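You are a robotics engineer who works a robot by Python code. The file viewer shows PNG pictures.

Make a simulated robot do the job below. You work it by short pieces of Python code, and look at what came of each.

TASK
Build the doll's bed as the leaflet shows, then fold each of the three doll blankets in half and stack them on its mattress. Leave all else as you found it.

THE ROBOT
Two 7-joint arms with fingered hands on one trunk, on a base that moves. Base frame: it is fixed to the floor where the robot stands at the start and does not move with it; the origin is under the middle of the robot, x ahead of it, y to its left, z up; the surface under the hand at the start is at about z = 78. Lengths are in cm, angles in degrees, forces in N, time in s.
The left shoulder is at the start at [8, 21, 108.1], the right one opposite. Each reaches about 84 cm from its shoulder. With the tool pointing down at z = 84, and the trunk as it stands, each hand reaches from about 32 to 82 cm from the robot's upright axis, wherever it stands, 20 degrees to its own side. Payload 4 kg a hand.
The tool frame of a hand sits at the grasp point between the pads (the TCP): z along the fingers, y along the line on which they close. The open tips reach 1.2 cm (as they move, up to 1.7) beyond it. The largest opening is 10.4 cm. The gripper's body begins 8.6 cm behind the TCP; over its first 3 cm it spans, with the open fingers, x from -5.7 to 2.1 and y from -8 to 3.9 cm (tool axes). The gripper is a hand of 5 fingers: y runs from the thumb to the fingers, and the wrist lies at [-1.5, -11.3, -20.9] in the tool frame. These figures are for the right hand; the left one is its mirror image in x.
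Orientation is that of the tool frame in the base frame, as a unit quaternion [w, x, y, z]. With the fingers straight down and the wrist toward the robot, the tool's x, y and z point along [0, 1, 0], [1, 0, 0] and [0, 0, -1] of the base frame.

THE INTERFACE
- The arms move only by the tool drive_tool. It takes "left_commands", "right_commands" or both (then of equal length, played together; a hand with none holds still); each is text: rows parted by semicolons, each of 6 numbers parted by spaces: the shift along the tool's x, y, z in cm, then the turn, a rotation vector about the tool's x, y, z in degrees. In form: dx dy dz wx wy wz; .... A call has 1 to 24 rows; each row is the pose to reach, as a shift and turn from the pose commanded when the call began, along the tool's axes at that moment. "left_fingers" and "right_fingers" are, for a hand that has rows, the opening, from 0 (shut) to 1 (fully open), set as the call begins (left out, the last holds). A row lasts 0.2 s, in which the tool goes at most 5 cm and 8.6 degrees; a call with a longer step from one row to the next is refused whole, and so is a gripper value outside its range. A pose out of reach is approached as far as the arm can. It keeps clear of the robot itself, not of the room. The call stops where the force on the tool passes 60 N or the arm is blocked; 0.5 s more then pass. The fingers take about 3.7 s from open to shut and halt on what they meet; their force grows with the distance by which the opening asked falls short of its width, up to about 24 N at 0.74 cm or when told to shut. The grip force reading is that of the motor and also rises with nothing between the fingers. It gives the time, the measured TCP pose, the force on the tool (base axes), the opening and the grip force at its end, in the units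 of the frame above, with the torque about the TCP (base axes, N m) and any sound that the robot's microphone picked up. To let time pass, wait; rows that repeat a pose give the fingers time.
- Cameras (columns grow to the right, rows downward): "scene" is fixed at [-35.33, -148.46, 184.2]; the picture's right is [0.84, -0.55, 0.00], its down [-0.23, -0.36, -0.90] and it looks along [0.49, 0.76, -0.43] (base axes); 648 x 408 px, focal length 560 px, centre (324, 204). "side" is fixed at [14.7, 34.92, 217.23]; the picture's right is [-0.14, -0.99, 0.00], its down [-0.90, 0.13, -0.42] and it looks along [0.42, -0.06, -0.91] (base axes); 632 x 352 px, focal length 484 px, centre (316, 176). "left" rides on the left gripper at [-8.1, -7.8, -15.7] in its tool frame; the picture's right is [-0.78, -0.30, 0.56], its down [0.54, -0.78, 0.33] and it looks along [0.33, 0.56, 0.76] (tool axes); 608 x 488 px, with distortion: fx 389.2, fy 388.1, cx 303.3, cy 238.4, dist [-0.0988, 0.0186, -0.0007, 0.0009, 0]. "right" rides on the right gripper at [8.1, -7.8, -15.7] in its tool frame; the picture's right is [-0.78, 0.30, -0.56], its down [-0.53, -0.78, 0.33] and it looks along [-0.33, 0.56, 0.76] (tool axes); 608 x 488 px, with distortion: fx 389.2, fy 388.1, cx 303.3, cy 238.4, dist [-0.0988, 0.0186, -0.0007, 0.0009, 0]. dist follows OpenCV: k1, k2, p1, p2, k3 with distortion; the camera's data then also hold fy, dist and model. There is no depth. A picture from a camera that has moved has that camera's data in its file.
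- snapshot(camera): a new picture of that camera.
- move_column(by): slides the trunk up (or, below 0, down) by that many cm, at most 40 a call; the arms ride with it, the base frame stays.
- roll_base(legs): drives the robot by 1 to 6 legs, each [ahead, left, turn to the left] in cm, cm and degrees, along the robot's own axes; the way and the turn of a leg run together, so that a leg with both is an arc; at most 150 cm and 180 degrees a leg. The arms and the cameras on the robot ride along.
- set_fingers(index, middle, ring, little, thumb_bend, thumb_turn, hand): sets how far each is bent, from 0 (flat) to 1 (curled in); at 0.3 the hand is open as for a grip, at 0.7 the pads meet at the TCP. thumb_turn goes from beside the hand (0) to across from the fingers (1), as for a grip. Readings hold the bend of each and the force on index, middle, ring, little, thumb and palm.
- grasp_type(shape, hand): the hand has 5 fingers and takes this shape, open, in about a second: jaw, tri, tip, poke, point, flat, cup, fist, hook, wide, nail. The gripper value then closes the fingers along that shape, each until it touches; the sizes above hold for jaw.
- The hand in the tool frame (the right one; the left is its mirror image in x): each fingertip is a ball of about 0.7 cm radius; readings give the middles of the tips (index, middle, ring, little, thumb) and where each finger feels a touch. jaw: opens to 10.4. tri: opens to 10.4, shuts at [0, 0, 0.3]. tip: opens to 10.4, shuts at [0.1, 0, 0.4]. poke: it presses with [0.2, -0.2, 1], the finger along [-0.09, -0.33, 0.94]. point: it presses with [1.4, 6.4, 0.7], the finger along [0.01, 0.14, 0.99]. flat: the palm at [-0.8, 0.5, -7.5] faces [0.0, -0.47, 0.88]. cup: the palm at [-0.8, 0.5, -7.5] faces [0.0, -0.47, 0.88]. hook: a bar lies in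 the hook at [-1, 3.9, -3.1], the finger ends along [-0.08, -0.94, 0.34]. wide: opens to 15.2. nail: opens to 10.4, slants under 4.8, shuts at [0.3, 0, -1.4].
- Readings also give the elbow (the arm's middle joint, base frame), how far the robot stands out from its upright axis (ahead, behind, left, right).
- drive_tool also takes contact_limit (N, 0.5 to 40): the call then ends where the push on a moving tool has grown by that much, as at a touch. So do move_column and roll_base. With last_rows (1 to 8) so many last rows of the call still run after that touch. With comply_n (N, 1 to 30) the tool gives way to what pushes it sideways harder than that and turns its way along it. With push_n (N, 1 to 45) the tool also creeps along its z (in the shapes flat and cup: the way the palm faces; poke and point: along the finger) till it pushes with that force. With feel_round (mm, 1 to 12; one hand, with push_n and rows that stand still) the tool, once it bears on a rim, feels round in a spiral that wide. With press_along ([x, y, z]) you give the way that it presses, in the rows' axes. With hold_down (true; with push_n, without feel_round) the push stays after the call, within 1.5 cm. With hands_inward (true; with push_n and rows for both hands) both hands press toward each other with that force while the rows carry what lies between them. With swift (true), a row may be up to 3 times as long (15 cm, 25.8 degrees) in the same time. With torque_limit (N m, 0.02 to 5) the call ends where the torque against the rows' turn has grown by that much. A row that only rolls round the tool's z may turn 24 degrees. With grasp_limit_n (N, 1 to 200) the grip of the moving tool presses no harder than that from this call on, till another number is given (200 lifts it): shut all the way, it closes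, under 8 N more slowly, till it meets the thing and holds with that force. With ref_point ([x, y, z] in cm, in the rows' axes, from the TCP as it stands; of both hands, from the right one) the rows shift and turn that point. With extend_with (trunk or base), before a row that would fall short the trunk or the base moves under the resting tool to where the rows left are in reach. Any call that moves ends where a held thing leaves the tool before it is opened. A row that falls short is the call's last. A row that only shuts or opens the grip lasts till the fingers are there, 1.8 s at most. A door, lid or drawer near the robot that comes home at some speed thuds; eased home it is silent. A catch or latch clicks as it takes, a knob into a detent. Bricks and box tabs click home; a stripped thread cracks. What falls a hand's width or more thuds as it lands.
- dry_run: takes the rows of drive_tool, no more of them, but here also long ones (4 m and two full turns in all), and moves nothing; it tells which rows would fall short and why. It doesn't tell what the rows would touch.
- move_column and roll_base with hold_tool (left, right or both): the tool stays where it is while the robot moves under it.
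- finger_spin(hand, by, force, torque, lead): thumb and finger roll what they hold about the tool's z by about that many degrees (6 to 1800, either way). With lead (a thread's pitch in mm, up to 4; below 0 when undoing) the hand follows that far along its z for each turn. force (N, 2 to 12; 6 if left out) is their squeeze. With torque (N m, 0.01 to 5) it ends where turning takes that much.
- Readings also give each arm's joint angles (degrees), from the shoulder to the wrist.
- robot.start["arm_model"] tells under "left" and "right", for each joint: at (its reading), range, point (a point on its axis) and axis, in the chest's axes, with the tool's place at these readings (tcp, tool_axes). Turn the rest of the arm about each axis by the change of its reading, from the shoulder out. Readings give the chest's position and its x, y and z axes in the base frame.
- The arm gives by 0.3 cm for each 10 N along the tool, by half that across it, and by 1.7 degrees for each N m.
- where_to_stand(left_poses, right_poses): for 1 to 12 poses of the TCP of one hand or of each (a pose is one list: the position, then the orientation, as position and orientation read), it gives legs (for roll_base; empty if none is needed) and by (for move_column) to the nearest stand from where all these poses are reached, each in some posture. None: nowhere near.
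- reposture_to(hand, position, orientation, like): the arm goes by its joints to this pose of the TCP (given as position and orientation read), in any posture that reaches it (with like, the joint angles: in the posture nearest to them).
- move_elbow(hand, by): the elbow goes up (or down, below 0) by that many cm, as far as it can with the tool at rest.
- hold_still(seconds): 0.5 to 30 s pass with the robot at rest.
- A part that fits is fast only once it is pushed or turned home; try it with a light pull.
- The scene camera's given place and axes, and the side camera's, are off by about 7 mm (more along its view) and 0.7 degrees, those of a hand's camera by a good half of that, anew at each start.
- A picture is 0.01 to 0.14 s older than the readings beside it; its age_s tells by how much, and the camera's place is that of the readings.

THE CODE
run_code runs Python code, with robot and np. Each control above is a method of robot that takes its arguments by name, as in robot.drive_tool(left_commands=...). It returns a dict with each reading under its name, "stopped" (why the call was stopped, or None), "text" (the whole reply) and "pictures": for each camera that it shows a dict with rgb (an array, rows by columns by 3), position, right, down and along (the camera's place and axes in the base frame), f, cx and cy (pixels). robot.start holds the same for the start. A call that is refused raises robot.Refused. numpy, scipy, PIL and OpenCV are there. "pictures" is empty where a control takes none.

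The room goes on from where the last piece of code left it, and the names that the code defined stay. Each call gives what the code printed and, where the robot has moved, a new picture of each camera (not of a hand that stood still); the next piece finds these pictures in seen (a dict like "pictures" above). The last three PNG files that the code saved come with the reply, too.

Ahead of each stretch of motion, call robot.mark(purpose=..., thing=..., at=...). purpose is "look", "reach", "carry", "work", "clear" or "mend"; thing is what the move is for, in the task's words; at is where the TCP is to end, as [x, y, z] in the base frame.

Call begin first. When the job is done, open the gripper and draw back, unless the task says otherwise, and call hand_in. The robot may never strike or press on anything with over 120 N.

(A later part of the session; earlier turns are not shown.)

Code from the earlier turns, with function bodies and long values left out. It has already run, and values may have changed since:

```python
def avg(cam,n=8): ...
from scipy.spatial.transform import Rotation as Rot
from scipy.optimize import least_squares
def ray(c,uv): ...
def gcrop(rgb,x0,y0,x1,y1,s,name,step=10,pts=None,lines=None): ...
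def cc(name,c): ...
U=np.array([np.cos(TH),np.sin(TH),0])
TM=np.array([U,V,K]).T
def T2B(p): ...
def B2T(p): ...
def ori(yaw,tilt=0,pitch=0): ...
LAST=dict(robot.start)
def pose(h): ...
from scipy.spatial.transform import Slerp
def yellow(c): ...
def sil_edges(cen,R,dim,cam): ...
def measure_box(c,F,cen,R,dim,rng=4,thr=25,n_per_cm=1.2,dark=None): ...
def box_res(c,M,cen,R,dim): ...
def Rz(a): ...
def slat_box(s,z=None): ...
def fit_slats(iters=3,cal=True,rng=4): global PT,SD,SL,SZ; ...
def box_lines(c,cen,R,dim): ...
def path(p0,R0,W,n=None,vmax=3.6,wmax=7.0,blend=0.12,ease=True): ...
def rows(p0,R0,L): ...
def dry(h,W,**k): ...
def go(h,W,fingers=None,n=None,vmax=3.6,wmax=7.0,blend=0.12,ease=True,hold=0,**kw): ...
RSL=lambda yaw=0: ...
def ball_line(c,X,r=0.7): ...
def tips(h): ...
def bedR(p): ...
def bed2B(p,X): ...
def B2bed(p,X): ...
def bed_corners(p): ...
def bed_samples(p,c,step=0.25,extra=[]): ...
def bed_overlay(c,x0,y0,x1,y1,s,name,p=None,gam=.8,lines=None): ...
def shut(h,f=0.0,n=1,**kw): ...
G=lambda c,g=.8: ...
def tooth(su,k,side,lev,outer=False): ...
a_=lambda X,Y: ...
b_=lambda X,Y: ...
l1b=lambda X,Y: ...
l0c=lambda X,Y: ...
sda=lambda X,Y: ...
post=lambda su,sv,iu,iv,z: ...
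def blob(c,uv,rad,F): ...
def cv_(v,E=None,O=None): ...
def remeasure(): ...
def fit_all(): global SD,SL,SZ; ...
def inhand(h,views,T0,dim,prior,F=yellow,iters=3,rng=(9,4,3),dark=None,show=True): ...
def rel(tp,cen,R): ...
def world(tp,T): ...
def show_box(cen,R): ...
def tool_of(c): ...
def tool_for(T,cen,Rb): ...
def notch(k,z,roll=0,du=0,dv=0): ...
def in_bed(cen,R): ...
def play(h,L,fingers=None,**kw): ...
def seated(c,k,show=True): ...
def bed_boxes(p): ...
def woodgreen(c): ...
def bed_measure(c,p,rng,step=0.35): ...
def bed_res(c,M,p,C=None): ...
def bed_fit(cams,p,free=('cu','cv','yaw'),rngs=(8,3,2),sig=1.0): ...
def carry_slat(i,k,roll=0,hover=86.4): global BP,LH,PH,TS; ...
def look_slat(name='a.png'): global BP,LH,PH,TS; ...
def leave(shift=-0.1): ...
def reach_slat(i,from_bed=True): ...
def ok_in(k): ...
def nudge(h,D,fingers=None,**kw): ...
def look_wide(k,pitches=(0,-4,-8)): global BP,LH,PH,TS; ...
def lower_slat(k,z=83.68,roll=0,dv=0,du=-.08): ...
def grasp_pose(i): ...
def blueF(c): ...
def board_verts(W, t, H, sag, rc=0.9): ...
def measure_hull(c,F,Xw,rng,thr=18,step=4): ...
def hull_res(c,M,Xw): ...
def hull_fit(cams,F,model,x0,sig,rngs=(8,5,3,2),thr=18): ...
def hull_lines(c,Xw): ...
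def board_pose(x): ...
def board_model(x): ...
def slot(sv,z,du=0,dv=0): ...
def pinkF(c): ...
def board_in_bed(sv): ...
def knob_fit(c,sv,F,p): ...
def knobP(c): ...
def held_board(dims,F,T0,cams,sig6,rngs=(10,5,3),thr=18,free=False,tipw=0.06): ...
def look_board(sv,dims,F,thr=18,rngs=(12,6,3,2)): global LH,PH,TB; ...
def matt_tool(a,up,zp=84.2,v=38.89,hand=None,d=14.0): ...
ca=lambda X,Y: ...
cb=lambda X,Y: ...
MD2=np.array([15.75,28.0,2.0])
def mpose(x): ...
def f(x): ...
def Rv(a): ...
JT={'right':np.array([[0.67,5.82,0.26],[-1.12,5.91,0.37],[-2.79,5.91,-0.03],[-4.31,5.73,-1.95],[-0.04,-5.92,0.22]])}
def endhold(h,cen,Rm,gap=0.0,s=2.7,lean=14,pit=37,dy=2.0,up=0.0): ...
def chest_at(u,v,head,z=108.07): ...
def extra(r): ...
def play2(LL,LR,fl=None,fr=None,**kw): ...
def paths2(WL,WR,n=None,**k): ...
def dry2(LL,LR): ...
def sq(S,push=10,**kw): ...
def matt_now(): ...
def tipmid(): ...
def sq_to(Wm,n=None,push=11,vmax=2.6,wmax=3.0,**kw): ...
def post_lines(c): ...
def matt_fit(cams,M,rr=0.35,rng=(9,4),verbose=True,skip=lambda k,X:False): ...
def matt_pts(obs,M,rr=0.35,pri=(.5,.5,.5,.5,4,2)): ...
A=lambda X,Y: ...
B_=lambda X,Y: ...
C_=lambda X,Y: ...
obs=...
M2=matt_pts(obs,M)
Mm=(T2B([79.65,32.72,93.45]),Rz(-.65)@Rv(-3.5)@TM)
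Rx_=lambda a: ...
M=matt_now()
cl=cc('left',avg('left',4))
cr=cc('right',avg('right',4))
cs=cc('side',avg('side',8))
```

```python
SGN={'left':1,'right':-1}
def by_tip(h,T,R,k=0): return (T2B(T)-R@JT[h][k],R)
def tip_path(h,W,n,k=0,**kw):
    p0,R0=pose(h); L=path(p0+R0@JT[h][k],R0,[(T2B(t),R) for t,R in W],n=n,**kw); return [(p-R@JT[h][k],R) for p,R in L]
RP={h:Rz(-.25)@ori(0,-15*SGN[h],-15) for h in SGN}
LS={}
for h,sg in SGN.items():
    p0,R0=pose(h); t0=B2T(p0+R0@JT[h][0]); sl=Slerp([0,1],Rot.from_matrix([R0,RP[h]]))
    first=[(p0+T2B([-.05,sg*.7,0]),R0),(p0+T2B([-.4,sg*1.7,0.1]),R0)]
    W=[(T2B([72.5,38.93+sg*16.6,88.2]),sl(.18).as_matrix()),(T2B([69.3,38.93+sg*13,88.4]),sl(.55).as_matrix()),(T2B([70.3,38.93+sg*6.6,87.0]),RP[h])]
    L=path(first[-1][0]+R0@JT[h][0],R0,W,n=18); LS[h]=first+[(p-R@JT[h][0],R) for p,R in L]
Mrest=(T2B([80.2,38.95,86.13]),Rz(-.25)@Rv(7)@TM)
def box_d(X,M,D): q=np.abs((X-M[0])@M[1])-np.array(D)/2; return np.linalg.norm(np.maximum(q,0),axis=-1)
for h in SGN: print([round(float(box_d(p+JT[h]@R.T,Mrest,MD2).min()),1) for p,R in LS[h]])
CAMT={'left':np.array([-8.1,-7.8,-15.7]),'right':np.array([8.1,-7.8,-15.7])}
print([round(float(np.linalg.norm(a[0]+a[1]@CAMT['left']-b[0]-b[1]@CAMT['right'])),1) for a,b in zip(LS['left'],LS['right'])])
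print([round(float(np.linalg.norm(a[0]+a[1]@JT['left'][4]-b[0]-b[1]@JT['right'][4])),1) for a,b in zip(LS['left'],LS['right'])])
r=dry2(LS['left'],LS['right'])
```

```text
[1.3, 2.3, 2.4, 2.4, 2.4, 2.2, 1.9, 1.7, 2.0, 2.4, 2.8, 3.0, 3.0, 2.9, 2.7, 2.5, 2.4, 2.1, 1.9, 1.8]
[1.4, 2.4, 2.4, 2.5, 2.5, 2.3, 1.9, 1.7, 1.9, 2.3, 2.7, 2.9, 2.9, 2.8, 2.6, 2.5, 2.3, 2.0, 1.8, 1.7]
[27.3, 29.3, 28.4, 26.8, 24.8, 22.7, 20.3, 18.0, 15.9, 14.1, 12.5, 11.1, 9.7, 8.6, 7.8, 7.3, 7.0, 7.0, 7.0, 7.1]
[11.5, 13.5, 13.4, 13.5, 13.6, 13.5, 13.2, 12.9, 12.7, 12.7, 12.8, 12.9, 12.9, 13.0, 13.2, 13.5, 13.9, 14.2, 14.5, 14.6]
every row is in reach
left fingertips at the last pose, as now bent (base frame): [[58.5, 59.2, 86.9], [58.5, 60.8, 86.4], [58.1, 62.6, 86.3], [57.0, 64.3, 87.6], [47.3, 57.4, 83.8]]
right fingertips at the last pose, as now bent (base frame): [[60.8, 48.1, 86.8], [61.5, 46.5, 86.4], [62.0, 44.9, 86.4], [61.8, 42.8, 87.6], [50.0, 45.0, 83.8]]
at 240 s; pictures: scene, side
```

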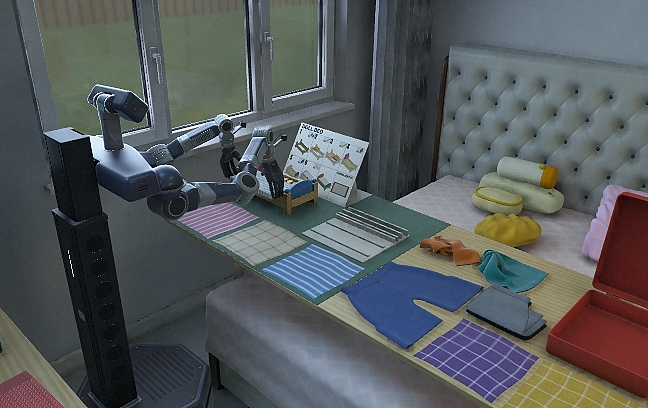

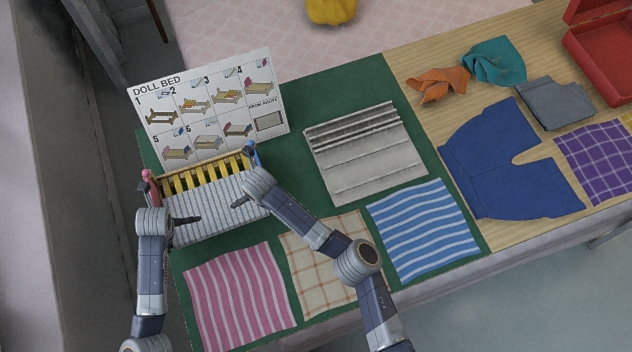

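```python
robot.mark(purpose='reach',thing='mattress',at=[float(x) for x in LS['right'][-1][0]])
r=play2(LS['left'],LS['right'])
for h in SGN: print([B2T(t) for t in tips(h)])
print(B2T(r['left_elbow']),B2T(r['right_elbow']))
cl=cc('left',avg('left',4)); cr=cc('right',avg('right',4)); cs=cc('side',avg('side',8))
gcrop(cl['rgb'],150,0,608,300,2.5,'a.png',20,lines=box_lines(cl,*Mrest,MD2))
gcrop(cr['rgb'],0,0,458,300,2.5,'b.png',20,lines=box_lines(cr,*Mrest,MD2))
gcrop(cs['rgb'],130,120,310,260,6,'c.png',20,lines=box_lines(cs,*Mrest,MD2))
```

```text
left T [65.2  51.29 87.  ] y [0.891, 0.43, 0.143] z [0.277, -0.268, -0.923] F [-0.4 21.2 -1.3] open 9.51 grip 0.1 ff [23.3, 0.1, 0.0, 0.0, 0.1, 0.0] q [51.0, 59.0, -73.9, 107.5, 26.4, -78.2, 74.3] stopped stopped in row 18 (right hand): the force on the tool passed its limit at 60 N (the readings are from after the stop); the commanded pose is now the measured one t 243.8
right T [65.62 26.87 86.75] y [0.88, -0.455, 0.134] z [0.272, 0.254, -0.928] F [  0.9 -23.7  -0.3] open 9.28 grip 0.1 ff [24.6, 0.1, 0.0, 0.1, 0.0, 0.1] q [25.6, 68.7, -79.3, 99.5, 23.5, -87.9, 97.7] stopped stopped in row 18 (right hand): the force on the tool passed its limit at 60 N (the readings are from after the stop); the commanded pose is now the measured one t 243.8
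    ['stops so far: 1, the hardest at 60 N', 'stopped in row 18 (right hand): the force on the tool passed its limit at 60 N (the readings are from after the stop); the commanded pose is now the measured one']
[array([71.04, 53.37, 88.01]), array([69.53, 54.23, 86.94]), array([69.48, 56.27, 86.83]), array([68.2 , 57.96, 88.04]), array([60.02, 48.73, 86.02])]
[array([71.57, 24.42, 87.72]), array([69.47, 24.11, 86.55]), array([69.52, 21.81, 86.48]), array([68.36, 20.22, 87.68]), array([60.58, 29.59, 85.8 ])]
[30.85 74.38 92.  ] [40.58 -2.46 96.7 ]
at 245 s; hardest force stop 60 N; pictures: scene, right, left, side, a.png, b.png, c.png
```

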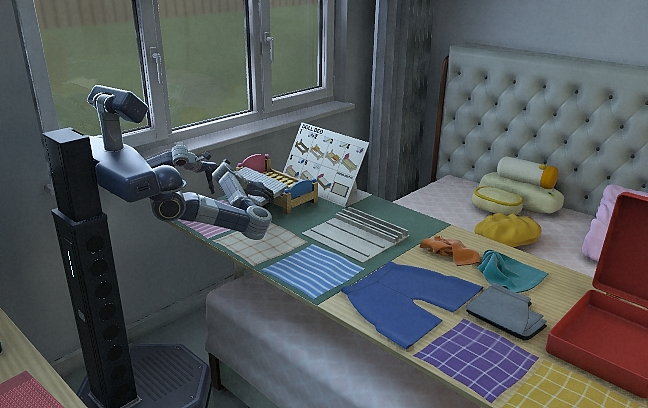

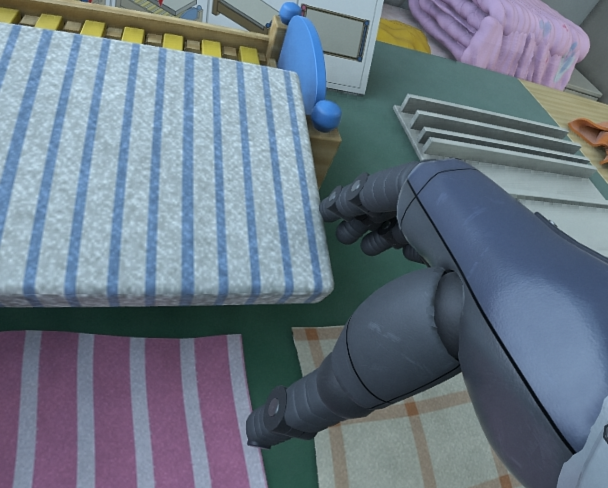

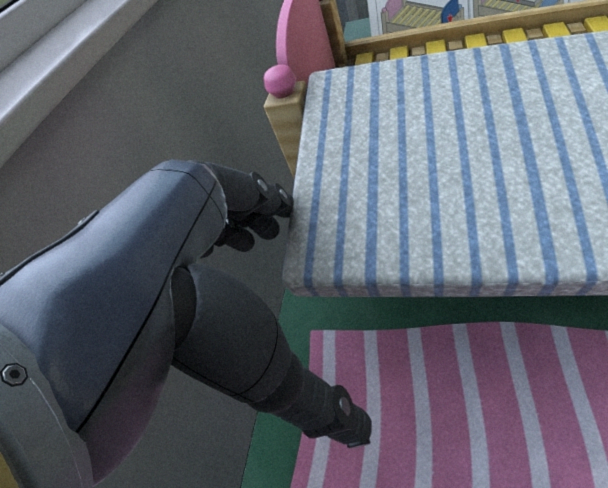

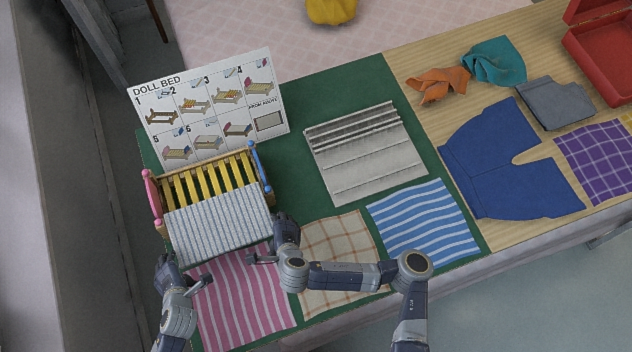

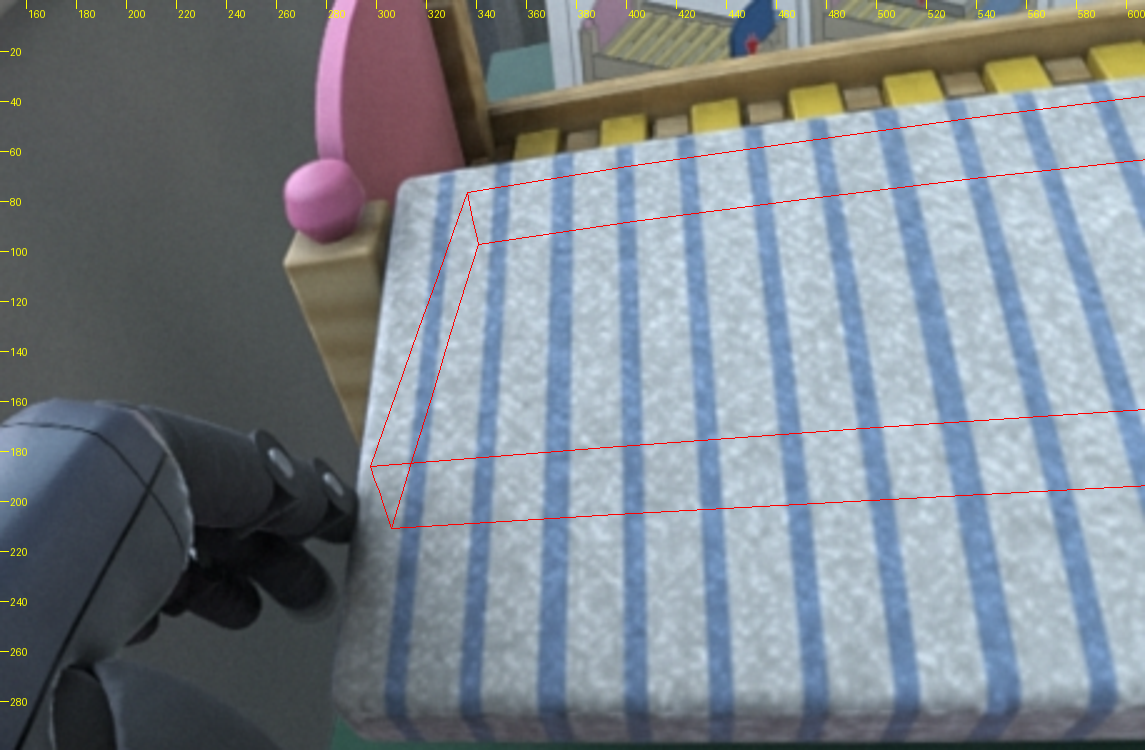

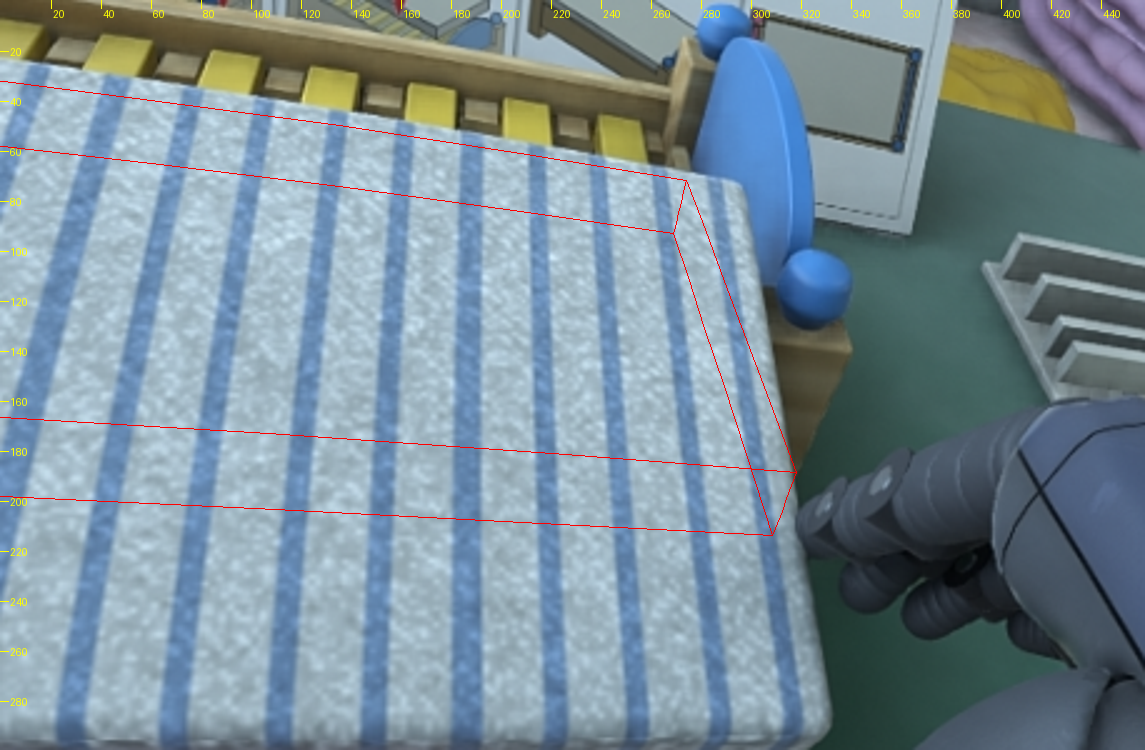

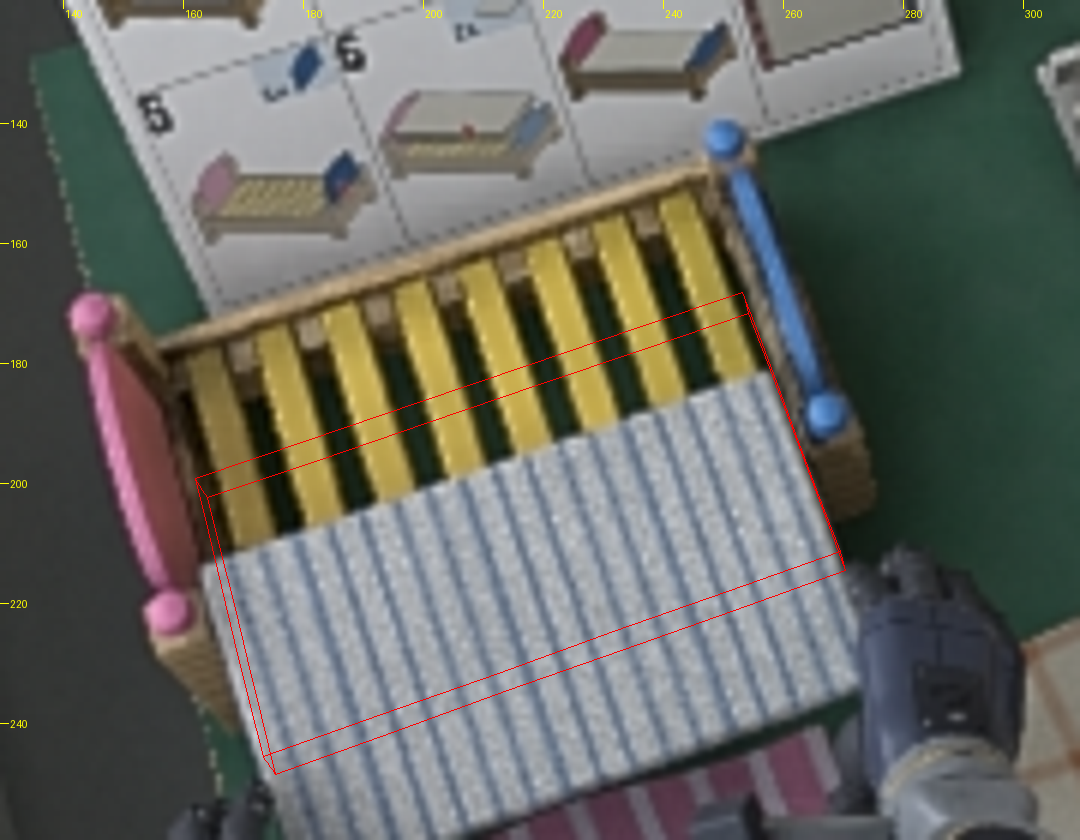

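```python
print(LAST['left_fingertips'],LAST['right_fingertips'],LAST['left_bend'],LAST['right_bend'])
M0=(T2B([73.3,38.9,87.7]),Rz(0)@Rv(2)@TM)
A=lambda X,Y:(150+X/2.5-.5,Y/2.5-.5); B_=lambda X,Y:(X/2.5-.5,Y/2.5-.5)
obs=[(cl,A(430,175),1,1,1),(cl,A(1100,82),1,1,1),(cl,A(395,215),0,1,1),(cl,A(338,640),0,1,1),(cl,A(450,742),1,-1,-1),(cl,A(1100,741),1,-1,-1),
     (cr,B_(30,62),1,1,1),(cr,B_(700,172),1,1,1),(cr,B_(750,215),0,-1,1),(cr,B_(822,660),0,-1,1),(cr,(20,306),1,-1,-1),(cr,(300,303),1,-1,-1),
     (cs,C_(240,552),1,1,1),(cs,C_(740,382),1,1,1),(cs,C_(520,826),1,-1,-1),(cs,C_(820,710),1,-1,-1)]
M3=matt_pts(obs,M0,pri=(2,1,1,1,6,3)); show_box(*M3)
print(((tips('left')-M3[0])@M3[1]).round(2),((tips('right')-M3[0])@M3[1]).round(2))
gcrop(cl['rgb'],150,0,608,330,2.5,'a.png',20,lines=box_lines(cl,*M3,MD2))
gcrop(cr['rgb'],0,0,458,330,2.5,'b.png',20,lines=box_lines(cr,*M3,MD2))
bed_overlay(cs,130,120,310,280,6,'c.png',lines=box_lines(cs,*M3,MD2))
```

```text
[[-0.67, 6.24, 0.13], [1.0, 5.11, 0.47], [2.82, 5.93, 0.01], [4.3, 5.69, -1.92], [0.0, -5.86, 0.15]] [[0.56, 6.48, 0.1], [-0.93, 4.62, 0.53], [-2.9, 5.7, 0.03], [-4.28, 5.56, -1.81], [0.04, -5.8, 0.2]] [0.27, 0.35, 0.3, 0.3, 0.28, 0.97] [0.27, 0.4, 0.32, 0.32, 0.35, 0.97]
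[  0.72   0.18   0.15   1.04 -13.96   0.16] [ 0.    0.02  0.02 -0.05  0.04 -0.02  0.   -0.03 -0.03  0.01 -0.1  -0.03  0.16  0.02  0.46  0.23]
centre [74.02 39.08 87.85] rot(u,v,z) [  1.04 -11.96   0.18]
[[ -2.87  14.3    0.52]
 [ -4.57  15.15  -0.24]
 [ -4.64  17.2   -0.37]
 [ -5.63  18.91   1.05]
 [-14.06   9.69   0.94]] [[ -2.45 -14.64   0.65]
 [ -4.74 -14.97  -0.05]
 [ -4.71 -17.27  -0.09]
 [ -5.6  -18.82   1.36]
 [-13.58  -9.45   0.96]]
at 245 s; pictures: a.png, b.png, c.png
```

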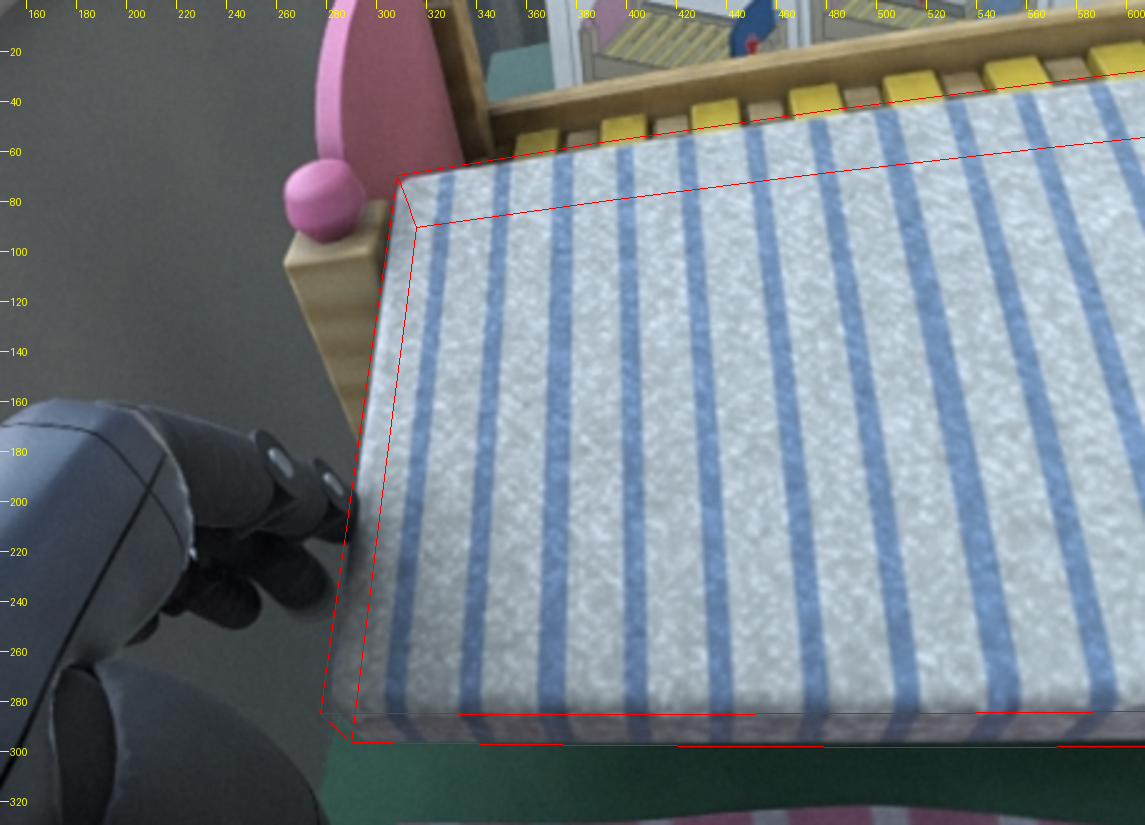

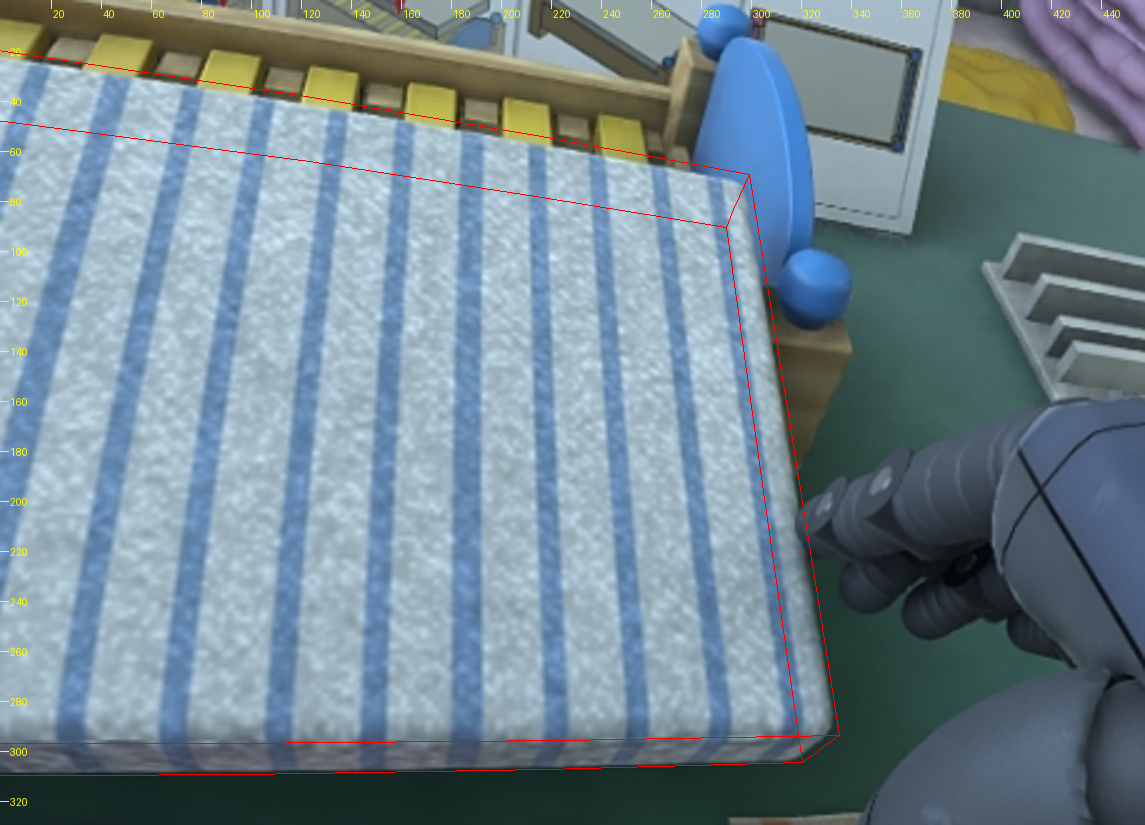

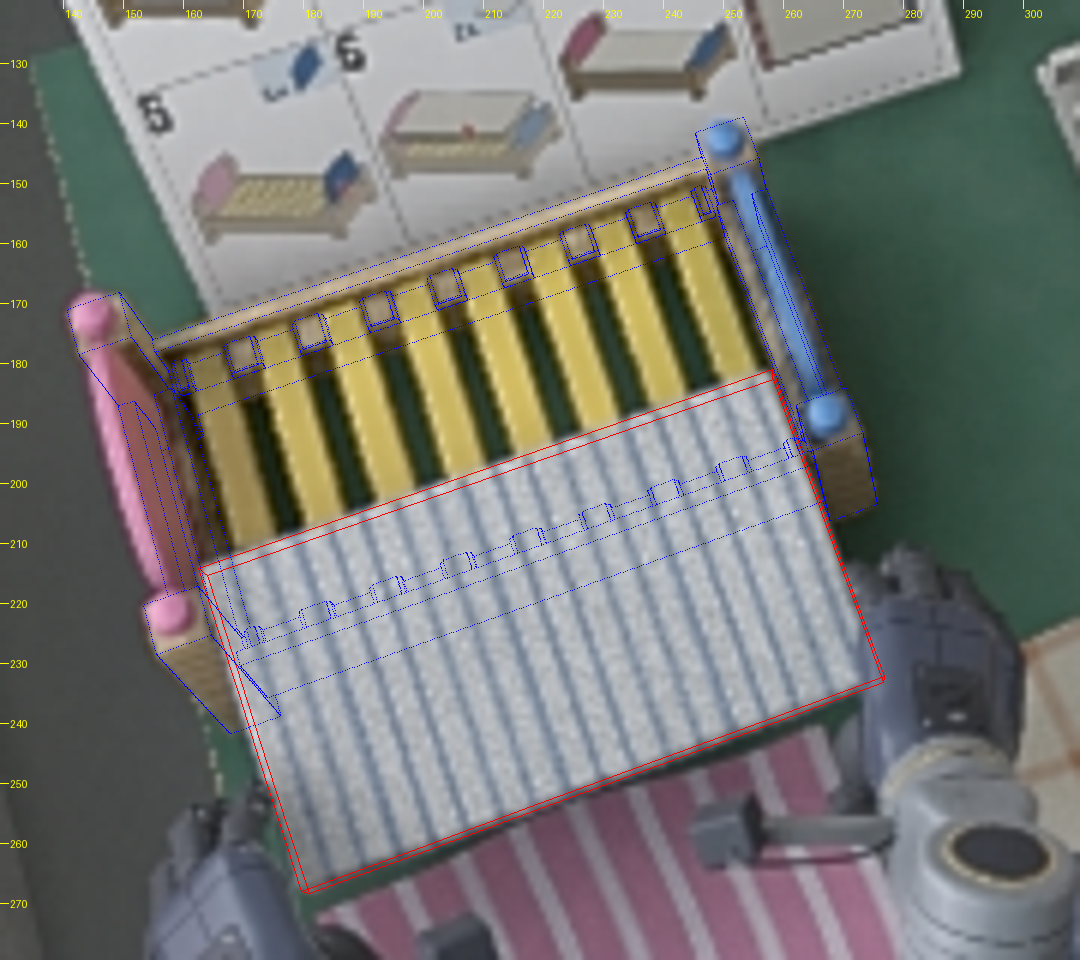

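```python
M3b=(M3[0]+T2B([0,-0.12,0]),M3[1]); RELM=rel(pose('left'),*M3b)
ti=(tips('left')[0]+tips('right')[0])/2; tl=M3b[1].T@(ti-M3b[0]); print(tl)
Rt=Rx_(0.2)@Rz(-.35)@Rv(-4)@TM; ct=T2B([77.05,38.9,87.1])-Rt@tl; print(B2T(ct))
robot.mark(purpose='mend',thing='mattress',at=[float(x) for x in pose('right')[0]+ct-M3b[0]])
r=sq_to([(ct+T2B([-1.5,0,0.35]),Rx_(0.3)@Rz(-.3)@Rv(-5.5)@TM),(ct,Rt)],n=10,push=14)
M=matt_now(); show_box(*M)
for h in SGN: print([B2T(t) for t in tips(h)[:3]])
cl=cc('left',avg('left',4)); cr=cc('right',avg('right',4)); cs=cc('side',avg('side',8))
gcrop(cl['rgb'],150,0,608,330,2.5,'a.png',20,lines=box_lines(cl,*M,MD2))
gcrop(cr['rgb'],0,0,458,330,2.5,'b.png',20,lines=box_lines(cr,*M,MD2))
bed_overlay(cs,130,120,310,280,6,'c.png',lines=box_lines(cs,*M,MD2))
```

```text
[-2.66 -0.05  0.58]
[79.74 38.93 86.71]
left T [70.72 52.2  87.01] y [0.922, 0.387, 0.022] z [0.138, -0.274, -0.952] F [-1.1 13.7  2.6] open 9.74 grip 0.0 ff [16.4, 0.0, 0.0, 0.1, 0.0, 0.0] q [42.0, 66.6, -67.4, 88.1, 39.3, -76.0, 64.0] stopped None t 247.4
right T [70.88 26.12 87.23] y [0.903, -0.429, 0.033] z [0.146, 0.234, -0.961] F [ -2.5 -15.3   4.5] open 9.6 grip 0.1 ff [16.4, 0.0, 0.0, 0.1, 0.0, 0.0] q [20.7, 73.5, -73.1, 82.3, 34.1, -83.3, 85.1] stopped None t 247.4
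    ['stops so far: 1, the hardest at 60 N']
centre [78.97 39.46 86.66] rot(u,v,z) [ 0.97 -4.28 -2.62]
[array([76.02, 53.6 , 87.02]), array([75.89, 55.42, 86.42]), array([75.16, 56.97, 86.27])]
[array([76.03, 24.54, 87.09]), array([75.52, 22.73, 86.71]), array([74.85, 21.15, 86.59])]
at 249 s; pictures: scene, right, left, side, a.png, b.png, c.png
```

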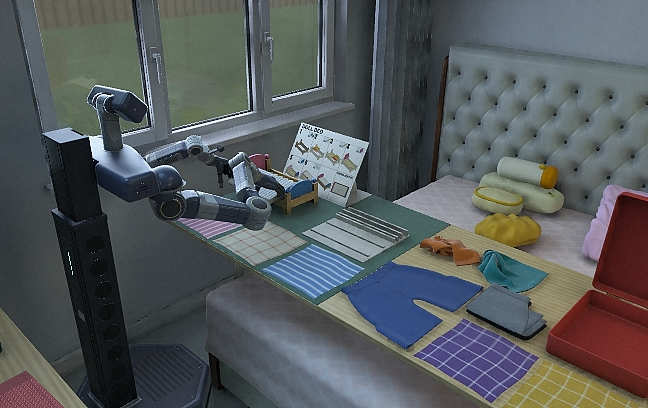

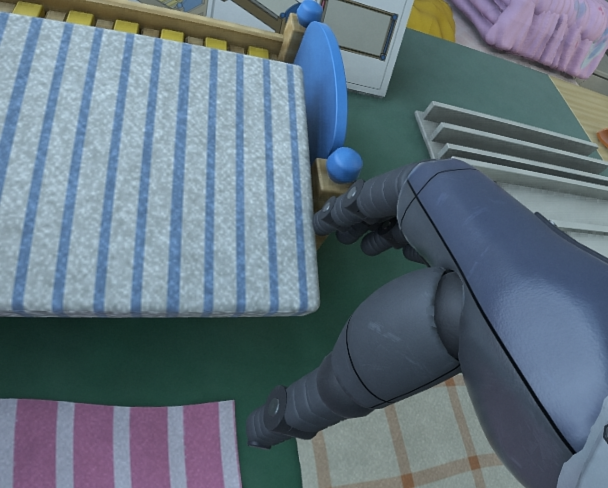

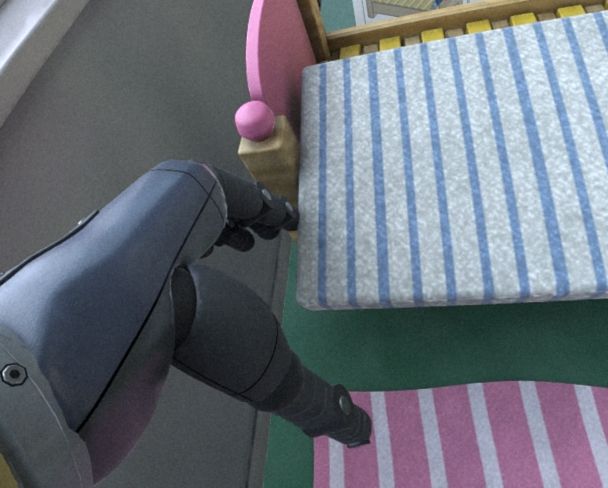

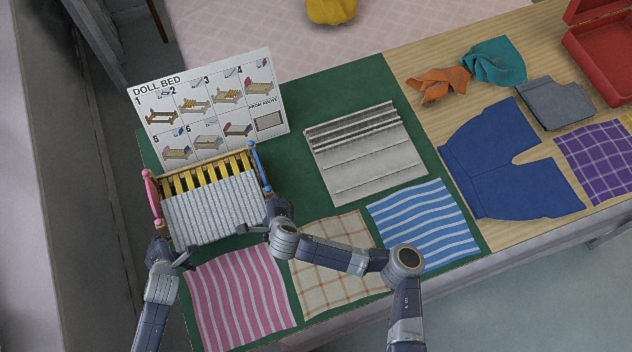

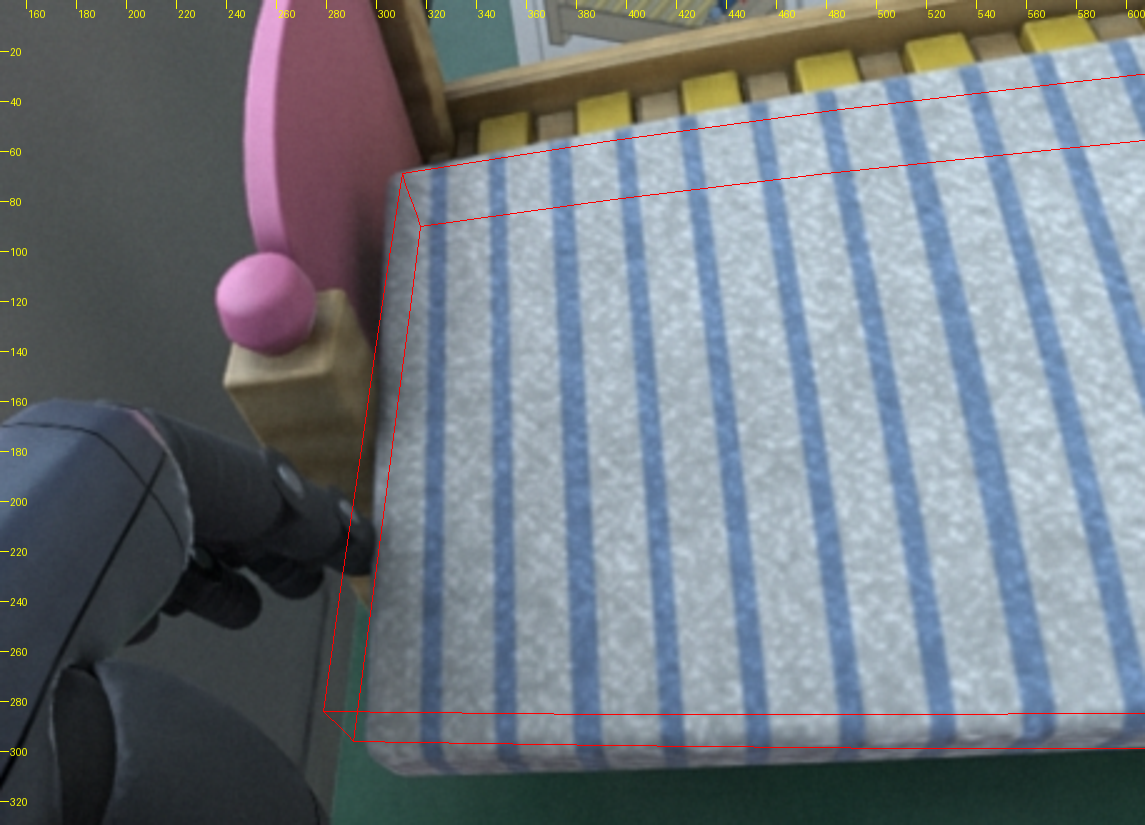

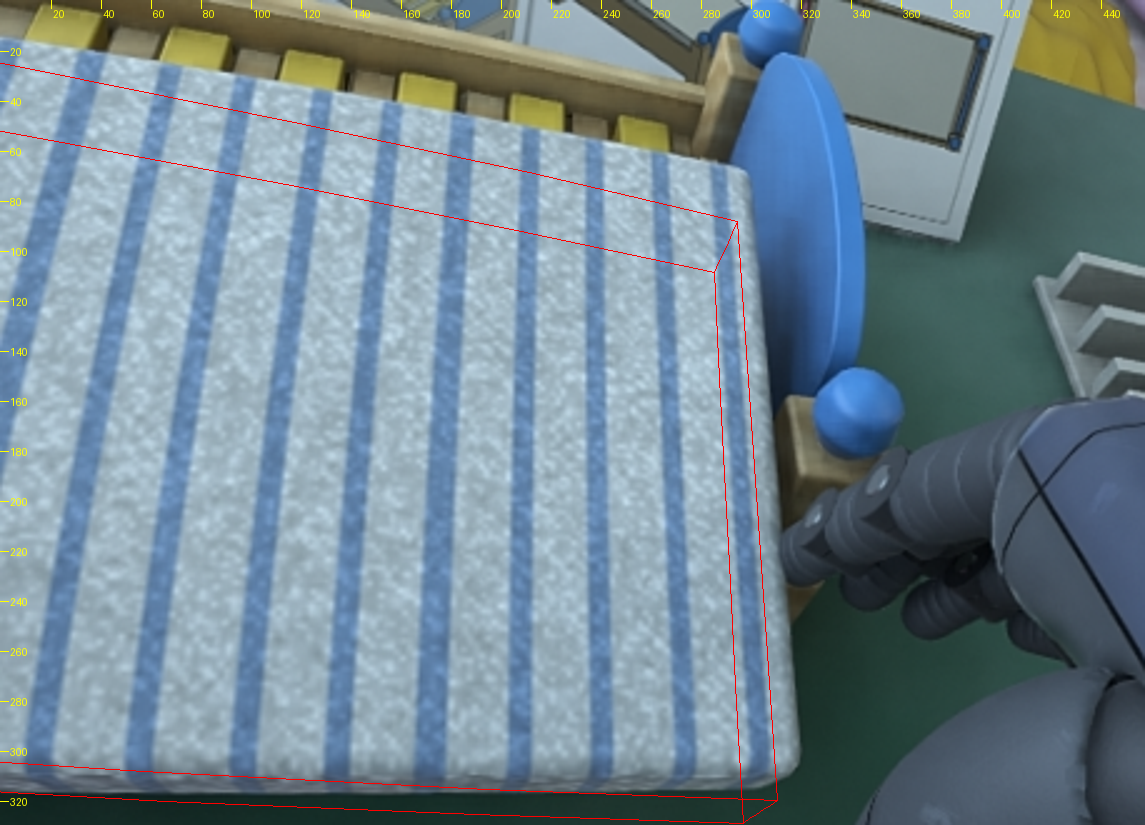

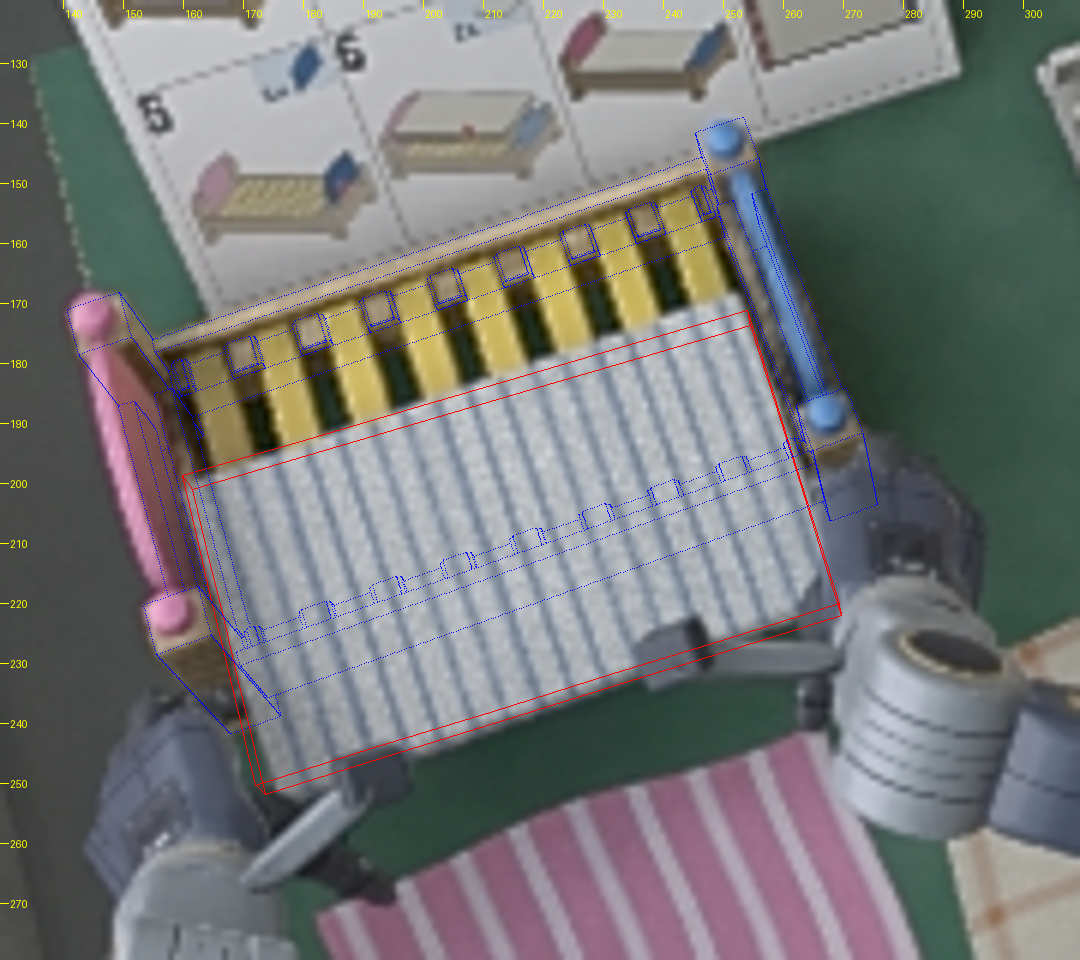

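```python
M0=(T2B([78.9,39.0,86.7]),Rz(0)@Rv(-6)@TM)
obs=[(cl,A(430,164),1,1,1),(cl,A(1100,42),1,1,1),(cl,A(386,215),0,1,1),(cl,A(366,700),0,1,1),(cl,A(450,776),1,-1,-1),(cl,A(1100,751),1,-1,-1),
     (cr,B_(30,41),1,1,1),(cr,B_(700,162),1,1,1),(cr,B_(753,215),0,-1,1),(cr,B_(798,720),0,-1,1),(cr,B_(50,791),1,-1,-1),(cr,B_(700,790),1,-1,-1),
     (cs,C_(240,466),1,1,1),(cs,C_(715,300),1,1,1),(cs,C_(450,750),1,-1,-1),(cs,C_(600,696),1,-1,-1)]
M4=matt_pts(obs,M0,pri=(2,1,1,1,6,3)); show_box(*M4)
print(((tips('left')-M4[0])@M4[1]).round(2),((tips('right')-M4[0])@M4[1]).round(2))
for uu in (78.39,79.12):
    o=B2T(M4[0]); n=B2T(M4[1][:,2])
    print(uu,[round(o[2]+(-1-n[0]*(uu-o[0])-n[1]*dv)/n[2],2) for dv in(-14,14)])
print(LAST['left_mean force'] if 'left_mean force' in r else None, r['left_ft_torque'], r['right_ft_torque'])
bed_overlay(cl,200,0,450,260,4,'a.png',lines=box_lines(cl,*M4,MD2))
bed_overlay(cr,180,0,430,260,4,'b.png',lines=box_lines(cr,*M4,MD2))
```

```text
[-0.14  0.11  0.48  0.12 -4.12  0.44] [-0.01 -0.03 -0.02  0.03 -0.    0.02  0.02 -0.02  0.01  0.   -0.08 -0.01  0.16  0.12  0.23  0.31]
centre [78.76 39.11 87.18] rot(u,v,z) [  0.14 -10.12   0.43]
[[ -2.62  14.51   0.28]
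 [ -2.84  16.33  -0.29]
 [ -3.57  17.89  -0.32]
 [ -4.33  19.64   1.21]
 [-13.37  10.81   1.88]] [[ -2.82 -14.54   0.44]
 [ -3.39 -16.35   0.16]
 [ -4.08 -17.93   0.17]
 [ -4.79 -19.49   1.7 ]
 [-12.96 -10.42   1.98]]
78.39 [np.float64(86.05), np.float64(86.14)]
79.12 [np.float64(86.18), np.float64(86.27)]
None [0.42, 0.02, 0.95] [-0.3, -0.05, -0.93]
at 249 s; pictures: a.png, b.png
```

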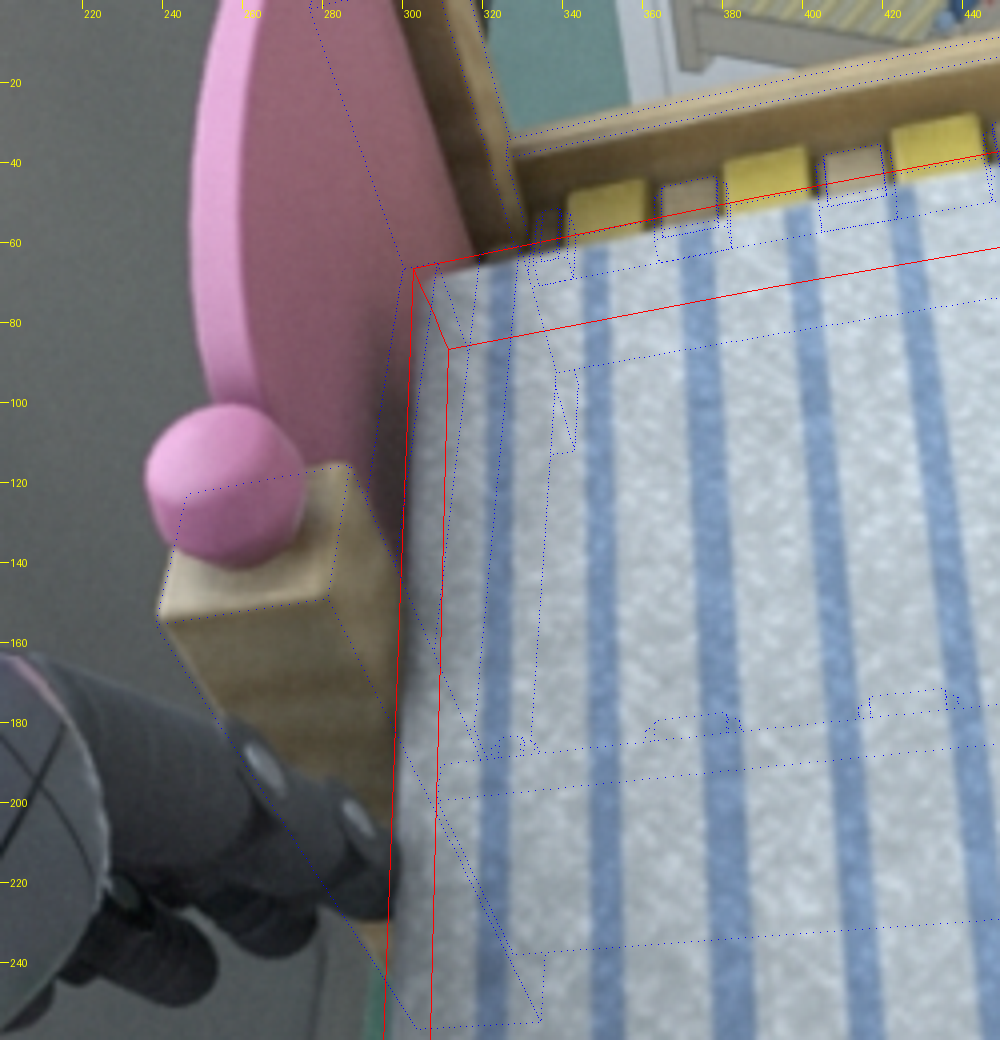

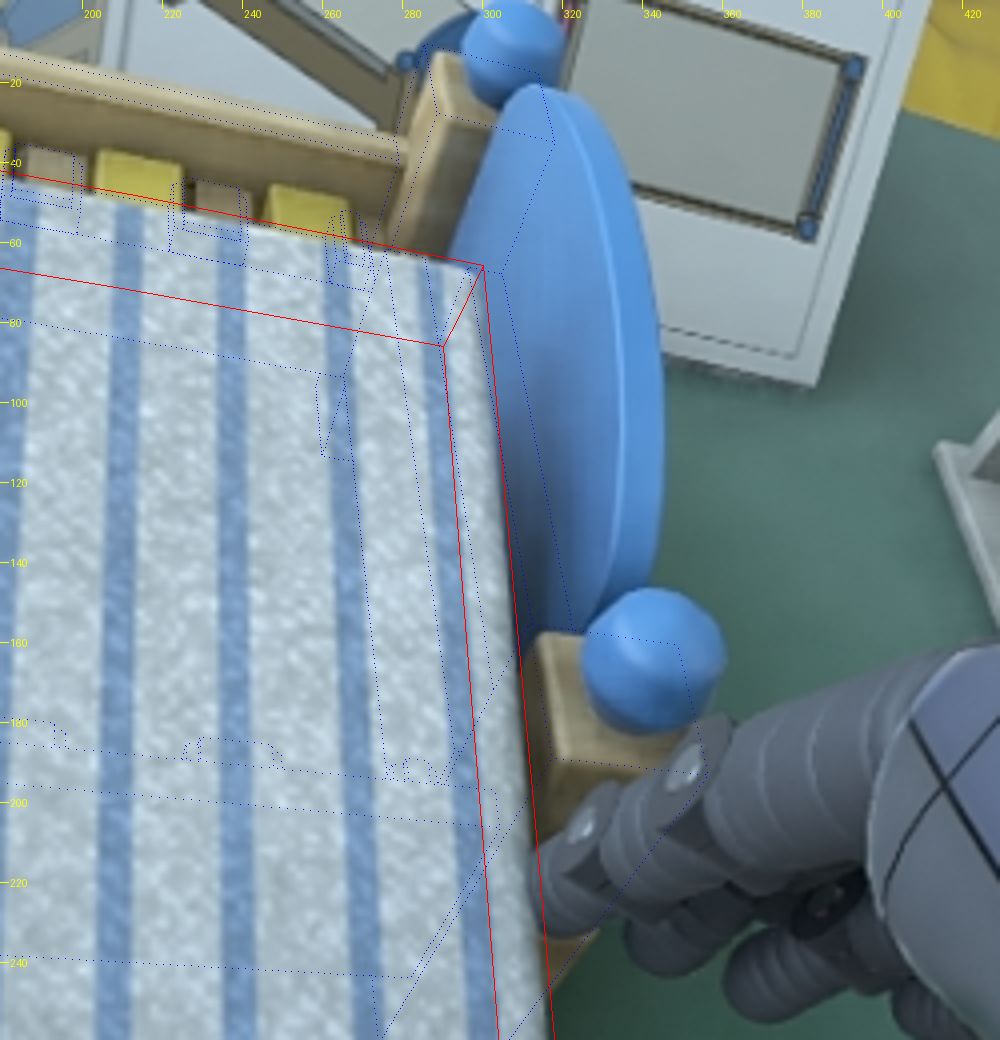

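```python
for h in SGN:
    p,R=pose(h); print(LAST[h+'_fingertips'],LAST[h+'_bend'],LAST.get(h+'_touch'),'unloaded index',B2T(p+R@JT[h][0]), 'PIP back',B2T(p+R@np.array([-.9*SGN[h],7.3,-3])))
print(r['text'])
```

```text
[[-0.69, 5.43, 0.34], [1.14, 6.0, 0.39], [2.82, 5.93, 0.01], [4.3, 5.69, -1.92], [0.0, -6.02, 0.19]] [0.33, 0.3, 0.3, 0.3, 0.33, 0.97] [[-1.06, 5.32, 0.51], None, None, None, None] unloaded index [76.36 53.79 87.1 ] PIP back [77.36 55.06 90.3 ]
[[0.67, 5.32, 0.52], [-1.22, 5.63, 0.38], [-2.9, 5.7, 0.03], [-4.28, 5.56, -1.81], [-0.03, -5.71, 0.21]] [0.34, 0.32, 0.32, 0.32, 0.33, 0.97] [[1.09, 5.02, 0.49], None, None, None, None] unloaded index [76.44 24.27 87.35] PIP back [77.39 23.07 90.6 ]
clock: 247.4
left_position: [57.22, 66.72, 87.01]
left_orientation: [0.143, 0.452, 0.878, -0.061]
left_force: [-4.1, 13.1, 2.6]
left_ft_torque: [0.42, 0.02, 0.95]
left_opening: 9.74
left_grip_force: 0.0
left_shape: jaw
left_bend: [0.33, 0.3, 0.3, 0.3, 0.33, 0.97]
left_finger forces: [16.4, 0.0, 0.0, 0.1, 0.0, 0.0]
left_fingertips: [[-0.69, 5.43, 0.34], [1.14, 6.0, 0.39], [2.82, 5.93, 0.01], [4.3, 5.69, -1.92], [0.0, -6.02, 0.19]]
left_touch: [[-1.06, 5.32, 0.51], -, -, -, -]
left_joint angles: [42.0, 66.6, -67.4, 88.1, 39.3, -76.0, 64.0]
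left_elbow: [18.1, 79.0, 95.3]
right_position: [63.22, 41.34, 87.23]
right_orientation: [-0.074, 0.771, 0.622, 0.118]
right_force: [1.0, -15.5, 4.5]
right_ft_torque: [-0.3, -0.05, -0.93]
right_opening: 9.6
right_grip_force: 0.1
right_shape: jaw
right_bend: [0.34, 0.32, 0.32, 0.32, 0.33, 0.97]
right_finger forces: [16.4, 0.0, 0.0, 0.1, 0.0, 0.0]
right_fingertips: [[0.67, 5.32, 0.52], [-1.22, 5.63, 0.38], [-2.9, 5.7, 0.03], [-4.28, 5.56, -1.81], [-0.03, -5.71, 0.21]]
right_touch: [[1.09, 5.02, 0.49], -, -, -, -]
right_joint angles: [20.7, 73.5, -73.1, 82.3, 34.1, -83.3, 85.1]
right_elbow: [41.5, 9.0, 98.9]
left joints allow a turn about the tool's z of: [140.0, -120.0]
right joints allow a turn about the tool's z of: [100.0, -150.0]
trunk travel left (down, up): [-45.5, 38.5]
robot x, y, heading: [1.06, 33.33, 13.0]
stands out: [69.0, 27.0, 48.0, 40.0]
chest position: [1.1, 33.5, 107.94]
chest axes: [[0.9744, 0.2247, -0.0017], [-0.2247, 0.9744, -0.0004], [0.0016, 0.0008, 1.0]]
stops so far: 1, the hardest at 60 N
at 249 s; pictures: none, as the robot has not moved
```

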